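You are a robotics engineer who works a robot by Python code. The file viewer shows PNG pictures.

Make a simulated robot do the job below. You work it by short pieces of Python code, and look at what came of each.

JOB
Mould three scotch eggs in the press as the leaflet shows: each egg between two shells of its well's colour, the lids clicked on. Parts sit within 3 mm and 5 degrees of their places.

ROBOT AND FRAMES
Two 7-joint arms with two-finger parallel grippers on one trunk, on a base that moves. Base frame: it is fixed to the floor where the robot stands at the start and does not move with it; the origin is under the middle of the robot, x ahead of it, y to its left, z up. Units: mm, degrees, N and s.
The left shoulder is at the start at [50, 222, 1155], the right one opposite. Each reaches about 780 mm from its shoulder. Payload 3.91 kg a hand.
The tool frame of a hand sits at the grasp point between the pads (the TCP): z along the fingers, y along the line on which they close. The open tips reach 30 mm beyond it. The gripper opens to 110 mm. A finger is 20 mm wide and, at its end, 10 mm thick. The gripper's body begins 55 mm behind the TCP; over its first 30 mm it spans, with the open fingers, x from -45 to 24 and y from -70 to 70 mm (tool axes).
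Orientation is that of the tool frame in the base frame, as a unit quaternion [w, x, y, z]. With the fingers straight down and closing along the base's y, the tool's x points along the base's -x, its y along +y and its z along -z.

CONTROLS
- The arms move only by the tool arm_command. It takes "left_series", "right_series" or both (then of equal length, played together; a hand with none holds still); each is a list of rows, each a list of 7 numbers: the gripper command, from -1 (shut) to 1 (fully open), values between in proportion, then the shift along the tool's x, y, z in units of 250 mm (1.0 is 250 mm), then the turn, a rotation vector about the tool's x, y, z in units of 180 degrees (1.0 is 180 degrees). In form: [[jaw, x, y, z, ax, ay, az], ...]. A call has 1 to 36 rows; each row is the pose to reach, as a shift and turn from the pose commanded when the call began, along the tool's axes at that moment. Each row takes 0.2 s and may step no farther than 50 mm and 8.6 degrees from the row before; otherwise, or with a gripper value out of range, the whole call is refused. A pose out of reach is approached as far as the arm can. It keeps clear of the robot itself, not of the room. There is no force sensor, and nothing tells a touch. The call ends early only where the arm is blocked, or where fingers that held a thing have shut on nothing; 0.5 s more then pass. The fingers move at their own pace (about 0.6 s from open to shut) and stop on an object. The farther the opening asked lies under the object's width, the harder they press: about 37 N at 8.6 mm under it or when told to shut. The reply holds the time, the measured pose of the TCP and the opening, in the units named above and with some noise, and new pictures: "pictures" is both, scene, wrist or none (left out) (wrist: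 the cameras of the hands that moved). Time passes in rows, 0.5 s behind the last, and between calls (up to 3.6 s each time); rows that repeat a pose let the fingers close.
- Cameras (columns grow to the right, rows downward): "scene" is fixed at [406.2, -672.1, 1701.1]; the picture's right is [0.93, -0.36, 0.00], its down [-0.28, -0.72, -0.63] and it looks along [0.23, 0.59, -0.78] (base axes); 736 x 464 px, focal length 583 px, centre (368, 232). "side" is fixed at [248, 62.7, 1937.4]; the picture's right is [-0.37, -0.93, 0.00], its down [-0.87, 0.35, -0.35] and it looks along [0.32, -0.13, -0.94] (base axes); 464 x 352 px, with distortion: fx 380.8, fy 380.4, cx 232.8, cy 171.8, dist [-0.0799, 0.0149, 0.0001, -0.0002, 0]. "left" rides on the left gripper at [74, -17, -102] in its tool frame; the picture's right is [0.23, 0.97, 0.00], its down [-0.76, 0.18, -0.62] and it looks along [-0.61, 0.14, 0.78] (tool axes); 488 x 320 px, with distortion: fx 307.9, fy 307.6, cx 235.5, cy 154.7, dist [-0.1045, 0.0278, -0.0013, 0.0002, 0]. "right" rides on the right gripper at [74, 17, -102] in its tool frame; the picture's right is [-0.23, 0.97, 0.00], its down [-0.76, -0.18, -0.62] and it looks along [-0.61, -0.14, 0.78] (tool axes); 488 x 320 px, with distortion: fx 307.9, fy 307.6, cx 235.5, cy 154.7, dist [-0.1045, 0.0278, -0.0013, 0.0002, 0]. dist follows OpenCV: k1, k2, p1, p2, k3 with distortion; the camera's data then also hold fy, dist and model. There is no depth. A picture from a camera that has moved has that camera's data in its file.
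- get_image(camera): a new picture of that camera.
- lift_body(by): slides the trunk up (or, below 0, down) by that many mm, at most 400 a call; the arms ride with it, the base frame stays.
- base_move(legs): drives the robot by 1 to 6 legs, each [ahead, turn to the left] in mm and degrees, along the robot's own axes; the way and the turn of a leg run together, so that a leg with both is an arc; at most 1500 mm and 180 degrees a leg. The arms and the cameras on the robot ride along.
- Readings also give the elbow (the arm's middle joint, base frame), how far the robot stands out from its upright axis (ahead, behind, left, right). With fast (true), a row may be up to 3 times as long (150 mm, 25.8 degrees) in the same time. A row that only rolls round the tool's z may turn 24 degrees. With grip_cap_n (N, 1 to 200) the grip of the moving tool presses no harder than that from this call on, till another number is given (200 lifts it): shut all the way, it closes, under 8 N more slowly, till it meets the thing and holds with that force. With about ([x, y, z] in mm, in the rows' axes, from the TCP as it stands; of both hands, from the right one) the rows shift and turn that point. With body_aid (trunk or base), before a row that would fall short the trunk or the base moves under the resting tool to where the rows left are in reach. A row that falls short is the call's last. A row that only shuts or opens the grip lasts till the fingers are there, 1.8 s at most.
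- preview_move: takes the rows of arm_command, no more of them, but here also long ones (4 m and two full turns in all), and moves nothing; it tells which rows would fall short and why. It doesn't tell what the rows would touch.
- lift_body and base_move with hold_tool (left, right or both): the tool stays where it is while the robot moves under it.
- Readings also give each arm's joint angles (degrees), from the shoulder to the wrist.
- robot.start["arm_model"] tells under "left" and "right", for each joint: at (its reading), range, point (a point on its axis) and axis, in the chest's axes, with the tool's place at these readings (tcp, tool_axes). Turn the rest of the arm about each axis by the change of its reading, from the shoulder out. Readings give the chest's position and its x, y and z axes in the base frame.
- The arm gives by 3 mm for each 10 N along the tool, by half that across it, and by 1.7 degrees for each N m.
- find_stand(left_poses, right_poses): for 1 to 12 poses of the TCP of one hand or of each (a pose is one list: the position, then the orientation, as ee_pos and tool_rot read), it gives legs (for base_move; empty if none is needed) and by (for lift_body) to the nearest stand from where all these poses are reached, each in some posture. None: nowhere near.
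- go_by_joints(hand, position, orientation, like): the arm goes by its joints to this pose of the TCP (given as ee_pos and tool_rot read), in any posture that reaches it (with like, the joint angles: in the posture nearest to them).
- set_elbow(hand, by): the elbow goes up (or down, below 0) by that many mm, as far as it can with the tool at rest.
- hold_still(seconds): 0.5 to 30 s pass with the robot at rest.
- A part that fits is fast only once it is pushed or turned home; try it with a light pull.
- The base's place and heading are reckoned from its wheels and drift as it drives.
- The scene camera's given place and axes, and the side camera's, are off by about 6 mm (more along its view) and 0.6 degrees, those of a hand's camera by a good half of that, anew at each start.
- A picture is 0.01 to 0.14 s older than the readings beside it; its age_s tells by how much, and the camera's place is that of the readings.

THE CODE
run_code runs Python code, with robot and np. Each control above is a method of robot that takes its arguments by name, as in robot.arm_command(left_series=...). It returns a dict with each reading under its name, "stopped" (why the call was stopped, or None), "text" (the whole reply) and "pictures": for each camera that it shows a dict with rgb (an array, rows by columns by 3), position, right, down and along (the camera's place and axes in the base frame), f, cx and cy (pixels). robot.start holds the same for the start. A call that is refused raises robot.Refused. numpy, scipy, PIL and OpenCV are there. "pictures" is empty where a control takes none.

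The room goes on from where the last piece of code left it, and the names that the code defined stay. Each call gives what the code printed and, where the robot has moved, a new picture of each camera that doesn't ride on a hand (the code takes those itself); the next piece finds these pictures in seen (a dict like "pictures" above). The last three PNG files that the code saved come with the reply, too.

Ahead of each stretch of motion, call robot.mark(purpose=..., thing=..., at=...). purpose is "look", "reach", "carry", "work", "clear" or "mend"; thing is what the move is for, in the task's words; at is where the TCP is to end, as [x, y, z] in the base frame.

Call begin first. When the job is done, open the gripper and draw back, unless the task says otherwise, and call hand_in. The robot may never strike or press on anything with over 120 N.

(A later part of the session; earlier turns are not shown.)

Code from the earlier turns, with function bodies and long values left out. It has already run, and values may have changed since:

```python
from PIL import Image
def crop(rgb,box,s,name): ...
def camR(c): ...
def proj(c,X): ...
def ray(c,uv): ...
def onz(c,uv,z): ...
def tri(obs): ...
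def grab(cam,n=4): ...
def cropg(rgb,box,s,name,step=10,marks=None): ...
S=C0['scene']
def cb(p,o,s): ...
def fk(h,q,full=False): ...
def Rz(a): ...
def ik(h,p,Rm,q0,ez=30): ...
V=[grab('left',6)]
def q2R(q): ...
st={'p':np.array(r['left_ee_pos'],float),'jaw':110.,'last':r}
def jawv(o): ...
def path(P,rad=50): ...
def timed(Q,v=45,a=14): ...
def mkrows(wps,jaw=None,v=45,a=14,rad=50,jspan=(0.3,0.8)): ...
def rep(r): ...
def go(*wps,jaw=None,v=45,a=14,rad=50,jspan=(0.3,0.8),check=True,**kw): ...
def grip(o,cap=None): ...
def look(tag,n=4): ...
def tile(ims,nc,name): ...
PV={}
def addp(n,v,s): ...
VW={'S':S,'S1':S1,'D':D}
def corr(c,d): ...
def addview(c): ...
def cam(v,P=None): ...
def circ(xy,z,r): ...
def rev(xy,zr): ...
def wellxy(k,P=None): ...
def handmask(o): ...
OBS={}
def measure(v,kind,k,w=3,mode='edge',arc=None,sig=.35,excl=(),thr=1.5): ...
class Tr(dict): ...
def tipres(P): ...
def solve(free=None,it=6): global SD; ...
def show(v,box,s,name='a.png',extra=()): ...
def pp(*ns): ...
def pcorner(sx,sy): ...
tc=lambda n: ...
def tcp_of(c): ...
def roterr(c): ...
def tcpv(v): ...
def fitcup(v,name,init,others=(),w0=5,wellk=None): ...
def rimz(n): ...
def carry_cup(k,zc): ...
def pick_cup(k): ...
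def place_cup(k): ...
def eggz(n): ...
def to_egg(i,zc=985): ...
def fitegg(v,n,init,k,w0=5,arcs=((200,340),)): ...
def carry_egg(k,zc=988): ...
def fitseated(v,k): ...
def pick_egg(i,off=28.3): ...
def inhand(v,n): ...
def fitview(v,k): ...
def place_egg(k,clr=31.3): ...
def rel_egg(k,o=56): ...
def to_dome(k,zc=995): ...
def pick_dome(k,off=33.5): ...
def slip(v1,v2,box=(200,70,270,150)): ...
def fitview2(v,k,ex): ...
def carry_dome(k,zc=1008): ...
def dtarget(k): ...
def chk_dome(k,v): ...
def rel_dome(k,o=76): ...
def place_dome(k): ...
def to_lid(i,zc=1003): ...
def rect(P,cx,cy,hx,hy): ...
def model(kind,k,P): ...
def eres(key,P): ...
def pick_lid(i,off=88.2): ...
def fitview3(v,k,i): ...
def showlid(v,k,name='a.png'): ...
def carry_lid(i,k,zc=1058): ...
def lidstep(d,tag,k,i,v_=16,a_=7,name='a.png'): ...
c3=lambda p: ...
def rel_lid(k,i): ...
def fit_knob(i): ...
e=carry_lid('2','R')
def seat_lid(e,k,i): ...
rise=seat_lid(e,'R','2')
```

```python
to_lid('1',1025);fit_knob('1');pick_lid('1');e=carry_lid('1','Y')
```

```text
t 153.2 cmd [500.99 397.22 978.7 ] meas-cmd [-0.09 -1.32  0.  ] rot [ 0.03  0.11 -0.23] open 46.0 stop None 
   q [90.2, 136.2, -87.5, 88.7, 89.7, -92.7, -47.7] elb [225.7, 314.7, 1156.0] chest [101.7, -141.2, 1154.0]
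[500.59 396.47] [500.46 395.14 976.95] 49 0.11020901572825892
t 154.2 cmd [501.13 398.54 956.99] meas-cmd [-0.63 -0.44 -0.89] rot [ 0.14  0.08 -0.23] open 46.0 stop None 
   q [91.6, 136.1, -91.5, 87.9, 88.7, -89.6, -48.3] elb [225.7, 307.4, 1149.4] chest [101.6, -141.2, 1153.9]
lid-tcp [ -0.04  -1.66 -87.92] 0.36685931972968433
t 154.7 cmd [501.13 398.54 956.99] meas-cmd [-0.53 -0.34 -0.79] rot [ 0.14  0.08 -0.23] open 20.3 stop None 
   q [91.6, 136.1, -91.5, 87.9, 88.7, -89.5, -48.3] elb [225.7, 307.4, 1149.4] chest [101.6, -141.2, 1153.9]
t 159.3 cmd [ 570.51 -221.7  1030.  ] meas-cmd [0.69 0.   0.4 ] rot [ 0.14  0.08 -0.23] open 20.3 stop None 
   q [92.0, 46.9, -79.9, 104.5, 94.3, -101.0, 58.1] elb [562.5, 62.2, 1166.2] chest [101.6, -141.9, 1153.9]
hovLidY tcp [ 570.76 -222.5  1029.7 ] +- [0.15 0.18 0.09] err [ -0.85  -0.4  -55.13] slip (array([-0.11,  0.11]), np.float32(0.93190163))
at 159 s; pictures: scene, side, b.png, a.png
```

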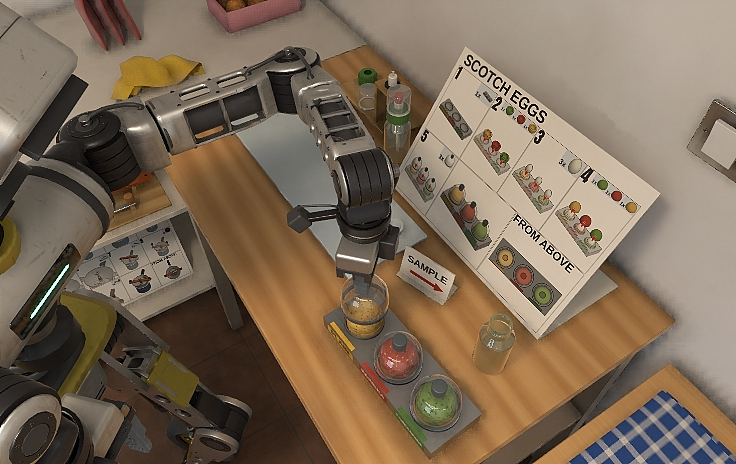

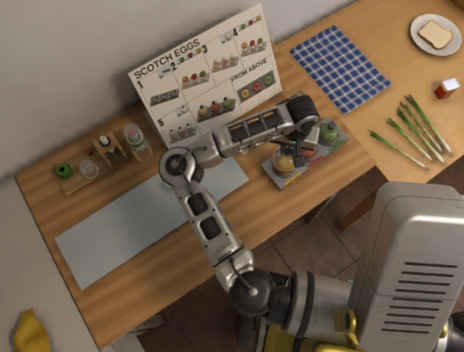

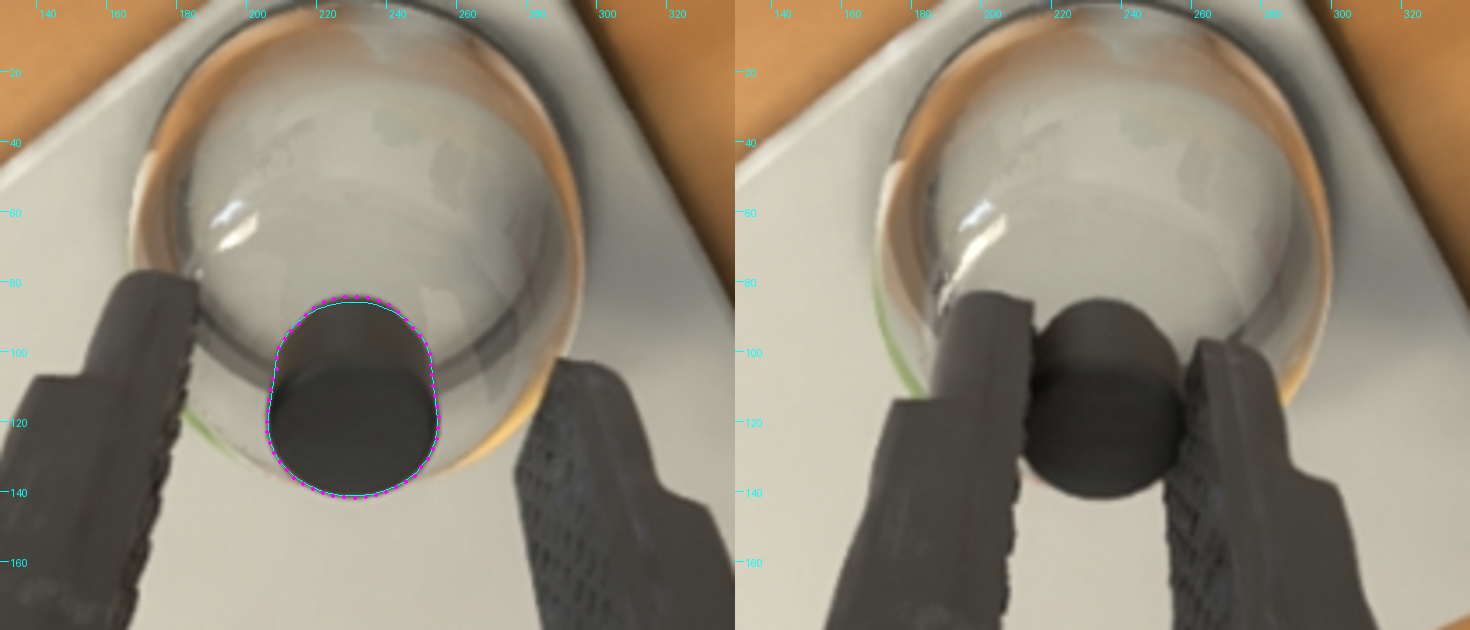

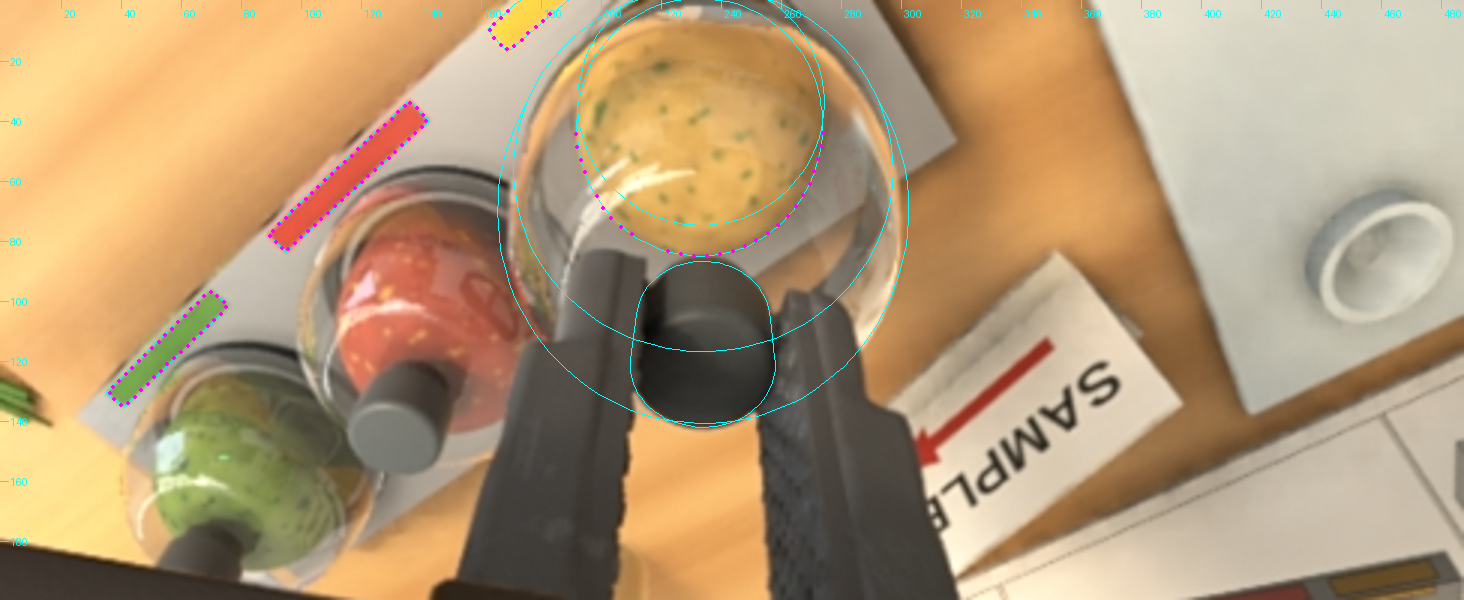

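```python
rise=seat_lid(e,'Y','1')
if rise<.6: rel_lid('Y','1')
```

```text
t 160.8 cmd [ 569.67 -222.1   984.87] meas-cmd [ 1.03 -0.5   0.23] rot [ 0.14  0.08 -0.23] open 20.3 stop None 
   q [86.8, 47.6, -82.0, 106.0, 89.5, -96.1, 58.1] elb [562.2, 65.7, 1144.2] chest [101.6, -141.9, 1153.8]
lowLidY tcp [ 569.77 -223.1   983.54] +- [0.09 0.13 0.06] err [ 0.15  0.2  -8.96] slip (array([0.11, 0.11]), np.float32(0.8775294))
lag z -1.3370839572207842
t 162.2 cmd [ 569.81 -221.9   969.62] meas-cmd [-0.81 -1.    8.98] rot [-0.14 -0.08 -0.34] open 20.3 stop None 
   q [85.8, 47.7, -82.2, 106.0, 88.6, -95.3, 58.0] elb [561.0, 63.9, 1142.0] chest [100.7, -141.3, 1153.8]
prLidY tcp [ 569.26 -222.89  976.32] +- [0.15 0.12 0.15] err [ 0.66 -0.01 -1.75] slip (array([0.11, 0.11]), np.float32(0.83668053))
lag z 6.708482876446283
t 163.1 cmd [ 569.81 -221.9   980.66] meas-cmd [-0.71 -1.   -1.96] rot [-0.14 -0.08 -0.34] open 20.3 stop None 
   q [85.9, 47.8, -82.0, 106.4, 88.7, -95.5, 58.2] elb [561.9, 66.2, 1141.8] chest [102.8, -142.8, 1152.2]
pullLidY tcp [ 569.27 -222.9   976.44] +- [0.14 0.07 0.14] err [ 0.64 -0.01 -1.86] slip (array([0.11, 0.11]), np.float32(0.8312791))
lag z -4.217874258995721
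rise 0.11920969822506322 by readings [0.1 0.  0.1]
t 163.9 cmd [ 569.81 -221.9   980.66] meas-cmd [ 0.29 -1.6   1.14] rot [-0.14 -0.08 -0.34] open 46.3 stop None 
   q [86.1, 47.8, -81.9, 106.3, 89.0, -95.7, 58.2] elb [562.9, 67.1, 1143.3] chest [102.5, -142.7, 1152.6]
relLidY tcp [ 569.13 -222.75  980.1 ] +- [0.13 0.11 0.22] err [ 0.79 -0.15 -5.52] slip (array([-0.78, -3.56]), np.float32(0.698974))
hand z 980.096300195015 lid [ 568.3  -222.86  891.96   -0.4     0.07] seat [ 570.13 -223.23  888.52    0.      0.  ] well [ 570.77 -223.24]
at 164 s; pictures: scene, side, a.png, b.png
```

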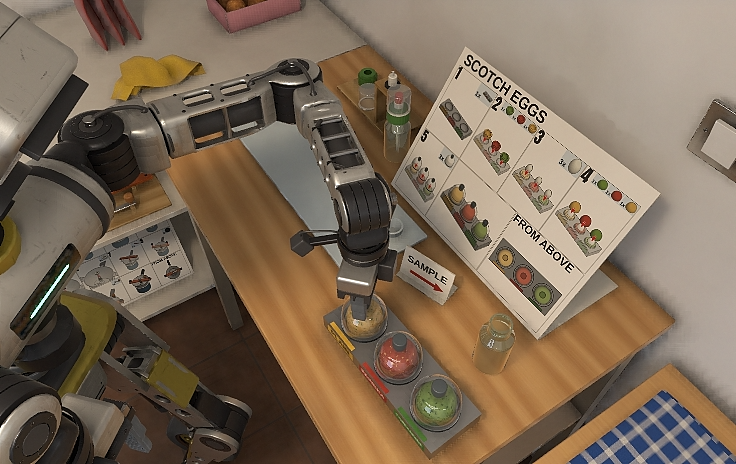

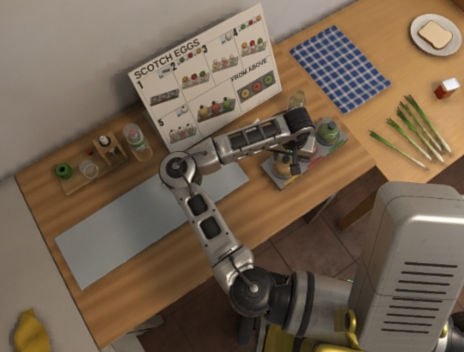

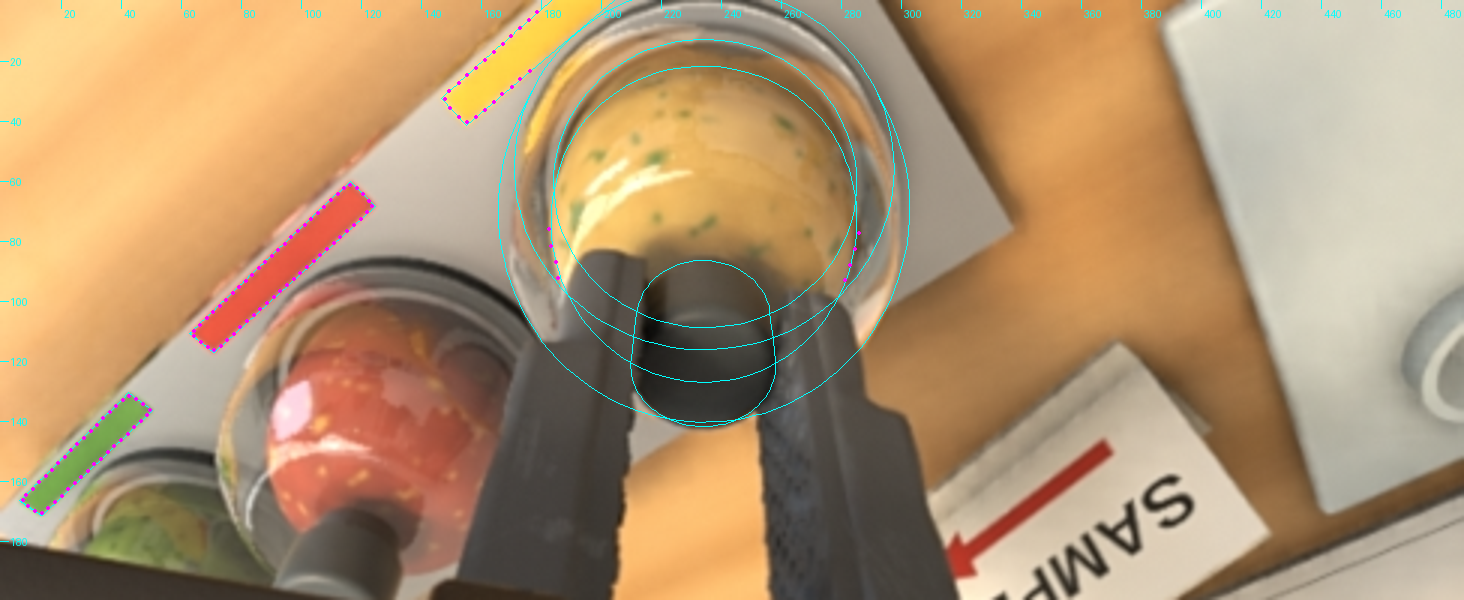

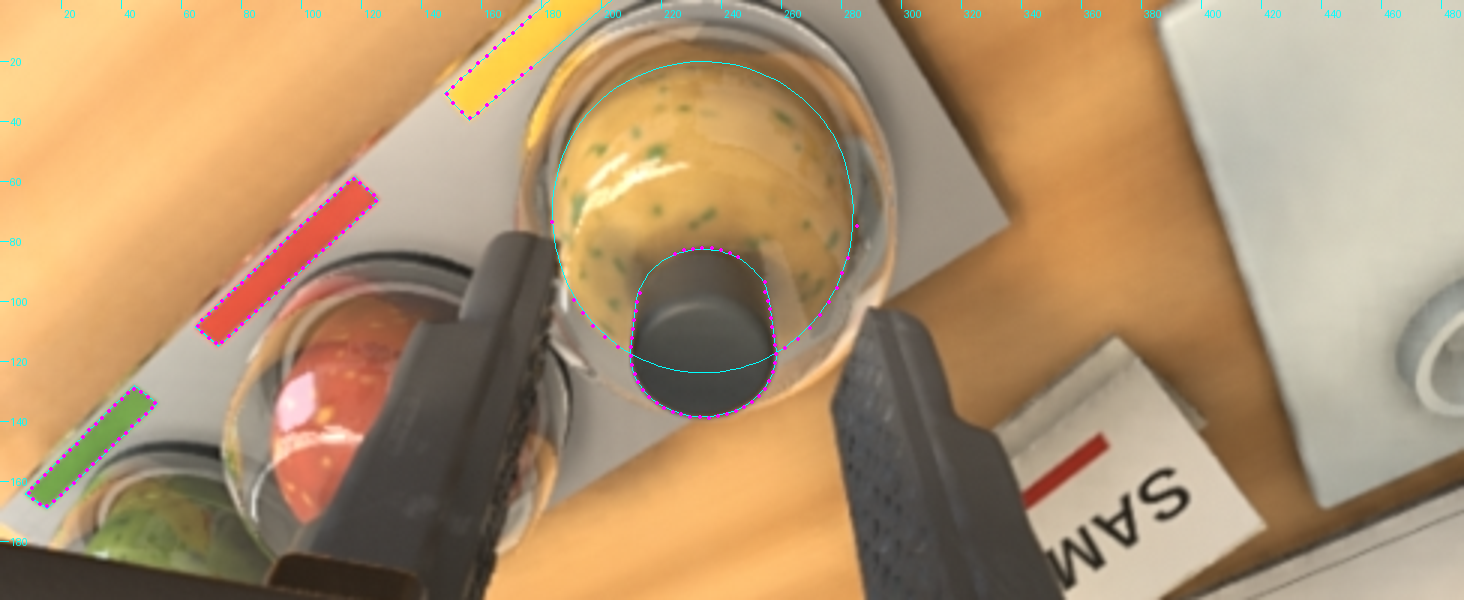

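```python
robot.mark(purpose='clear',thing='press',at=[470,-235,1090])
p0=st['p'].copy()
go(np.r_[p0[:2],1060],[470,-235,1090],jaw=110,v=42,a=12,rad=[(55,60)],jspan=(.3,.7),grip_cap_n=200)
c=look('final',6);addview(c);v='final'
VW['S9']=grab('scene',8);VW['D9']=grab('side',4)
for w_ in(4,2):
    for k in'YRG': measure(v,'lab',k,w_ if w_<3 else 2.5,'chroma',thr=6,sig=.5)
    solve(['v_final'],3)
for k in'YRG':
    n='rLid'+k;addp(n,np.r_[wellxy(k),889.7,0,0],np.array([3,3,3,1,1]))
    for w_ in(3,1.5):
        measure('S9','knob',n,w_,'edge',thr=3);measure(v,'knob',n,w_,'edge',thr=3);solve([n],3)
    print(k,'lid off',PV[n][:2]-wellxy(k),PV[n][2:],'| upper',PV['rDome'+k][:2]-wellxy(k),'| lower',PV['rCup'+k][:2]-wellxy(k),'| egg',PV['rEgg'+k][:2]-wellxy(k),PV['rEgg'+k][3:])
cropg(c['rgb'],(90,20,390,220),4.5,'a.png',20)
tile([cropg(VW['S9']['rgb'],(315,275,490,460),4.5,'b.png',20),show('S9',(315,275,490,460),4.5,'b.png',extra=[('dome','rDome'+k) for k in'YRG']+[('lab',k) for k in'YRG'])],2,'b.png')
Image.fromarray(np.clip(3*np.abs(VW['S9']['rgb'].astype(int)-S['rgb'].astype(int)),0,255).astype(np.uint8)).resize((1104,696)).save('c.png')
```

```text
t 166.0 cmd [ 470. -235. 1090.] meas-cmd [-0.8 -0.7 -1.3] rot [-0.14 -0.08 -0.34] open 110.1 stop None 
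   q [102.7, 40.3, -79.0, 116.1, 107.6, -102.6, 78.6] elb [558.9, 27.6, 1209.4] chest [102.5, -142.7, 1152.7]
Y lid off [-0.29  0.1 ] [888.18   0.14   0.07] | upper [ 0.82 -0.55] | lower [ 0.71 -0.48] | egg [-0.03  0.08] [-0.48  4.25]
R lid off [-0.51 -0.1 ] [888.64  -0.14   0.15] | upper [0.85 0.89] | lower [ 1.21 -0.31] | egg [0.58 0.1 ] [-3.48 -0.54]
G lid off [-0.8  -0.11] [888.79  -0.17   0.42] | upper [0.06 0.27] | lower [ 0.57 -0.02] | egg [-0.45  0.32] [ 1.28 -2.84]
at 166 s; pictures: scene, side, a.png, b.png, c.png
```

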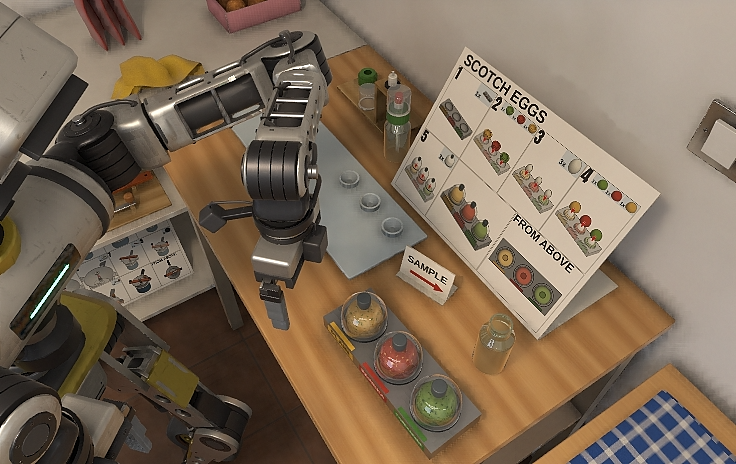

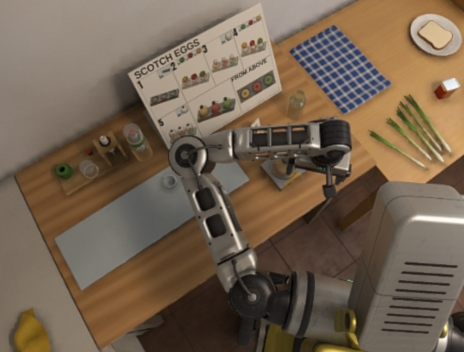

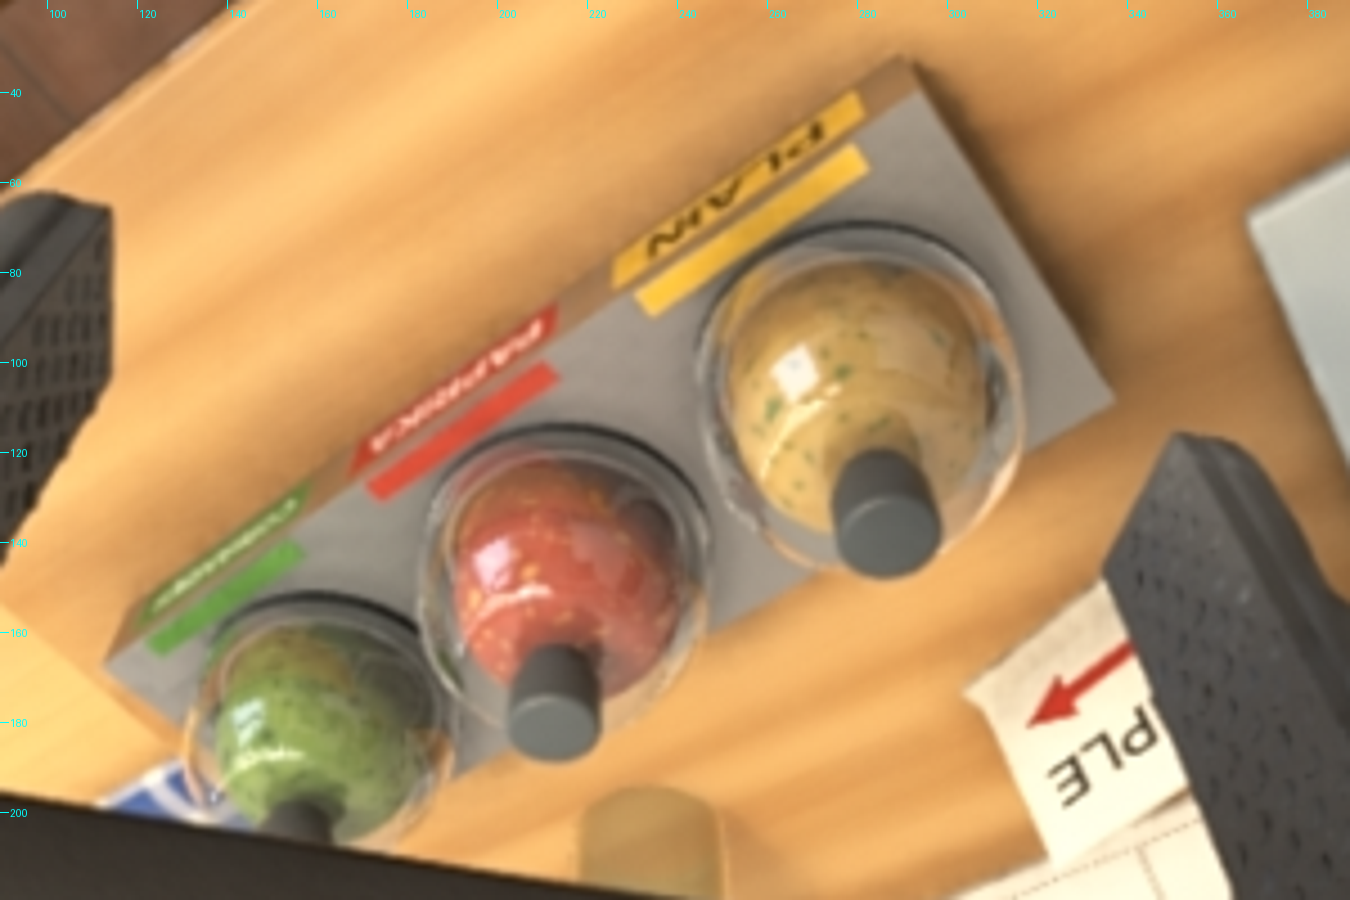

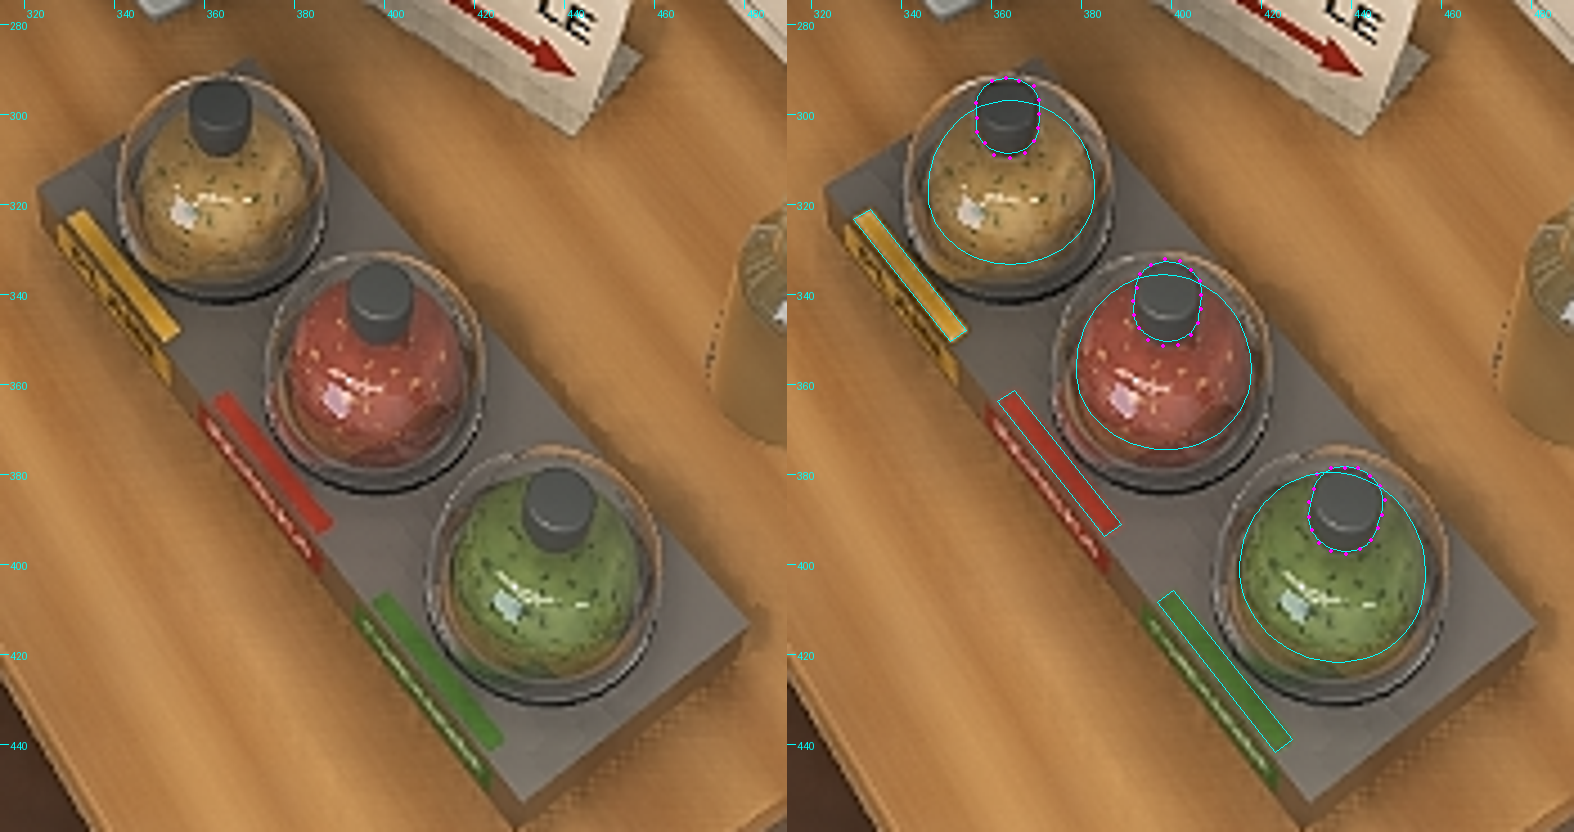

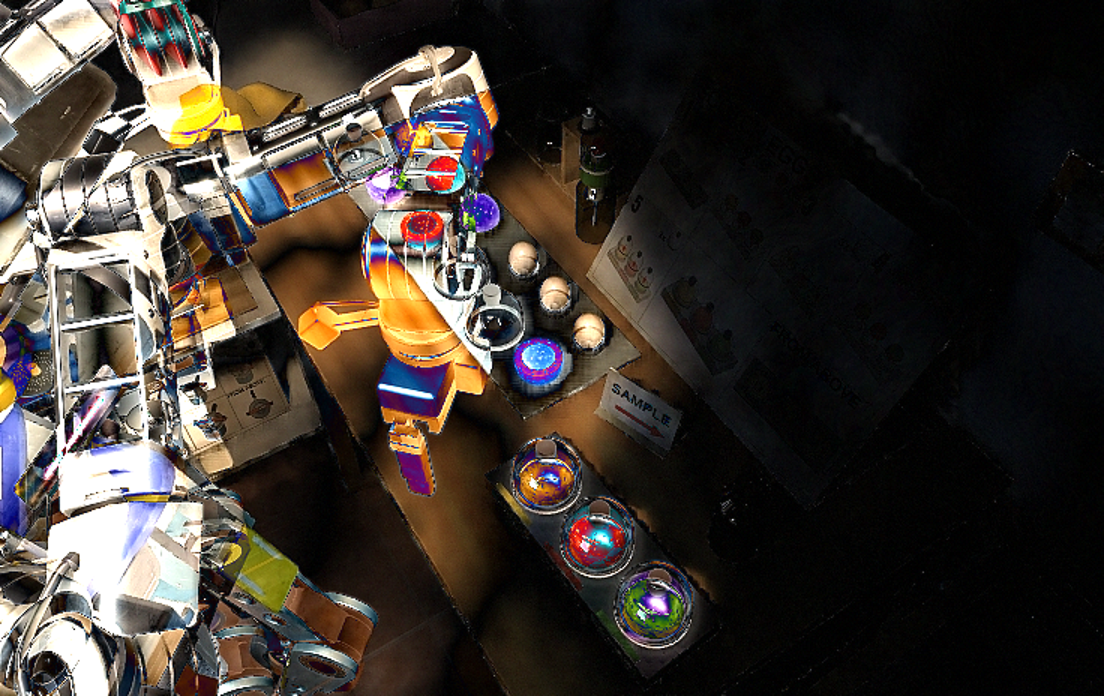

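Request:
hand_in()

```text
Handed in.
```

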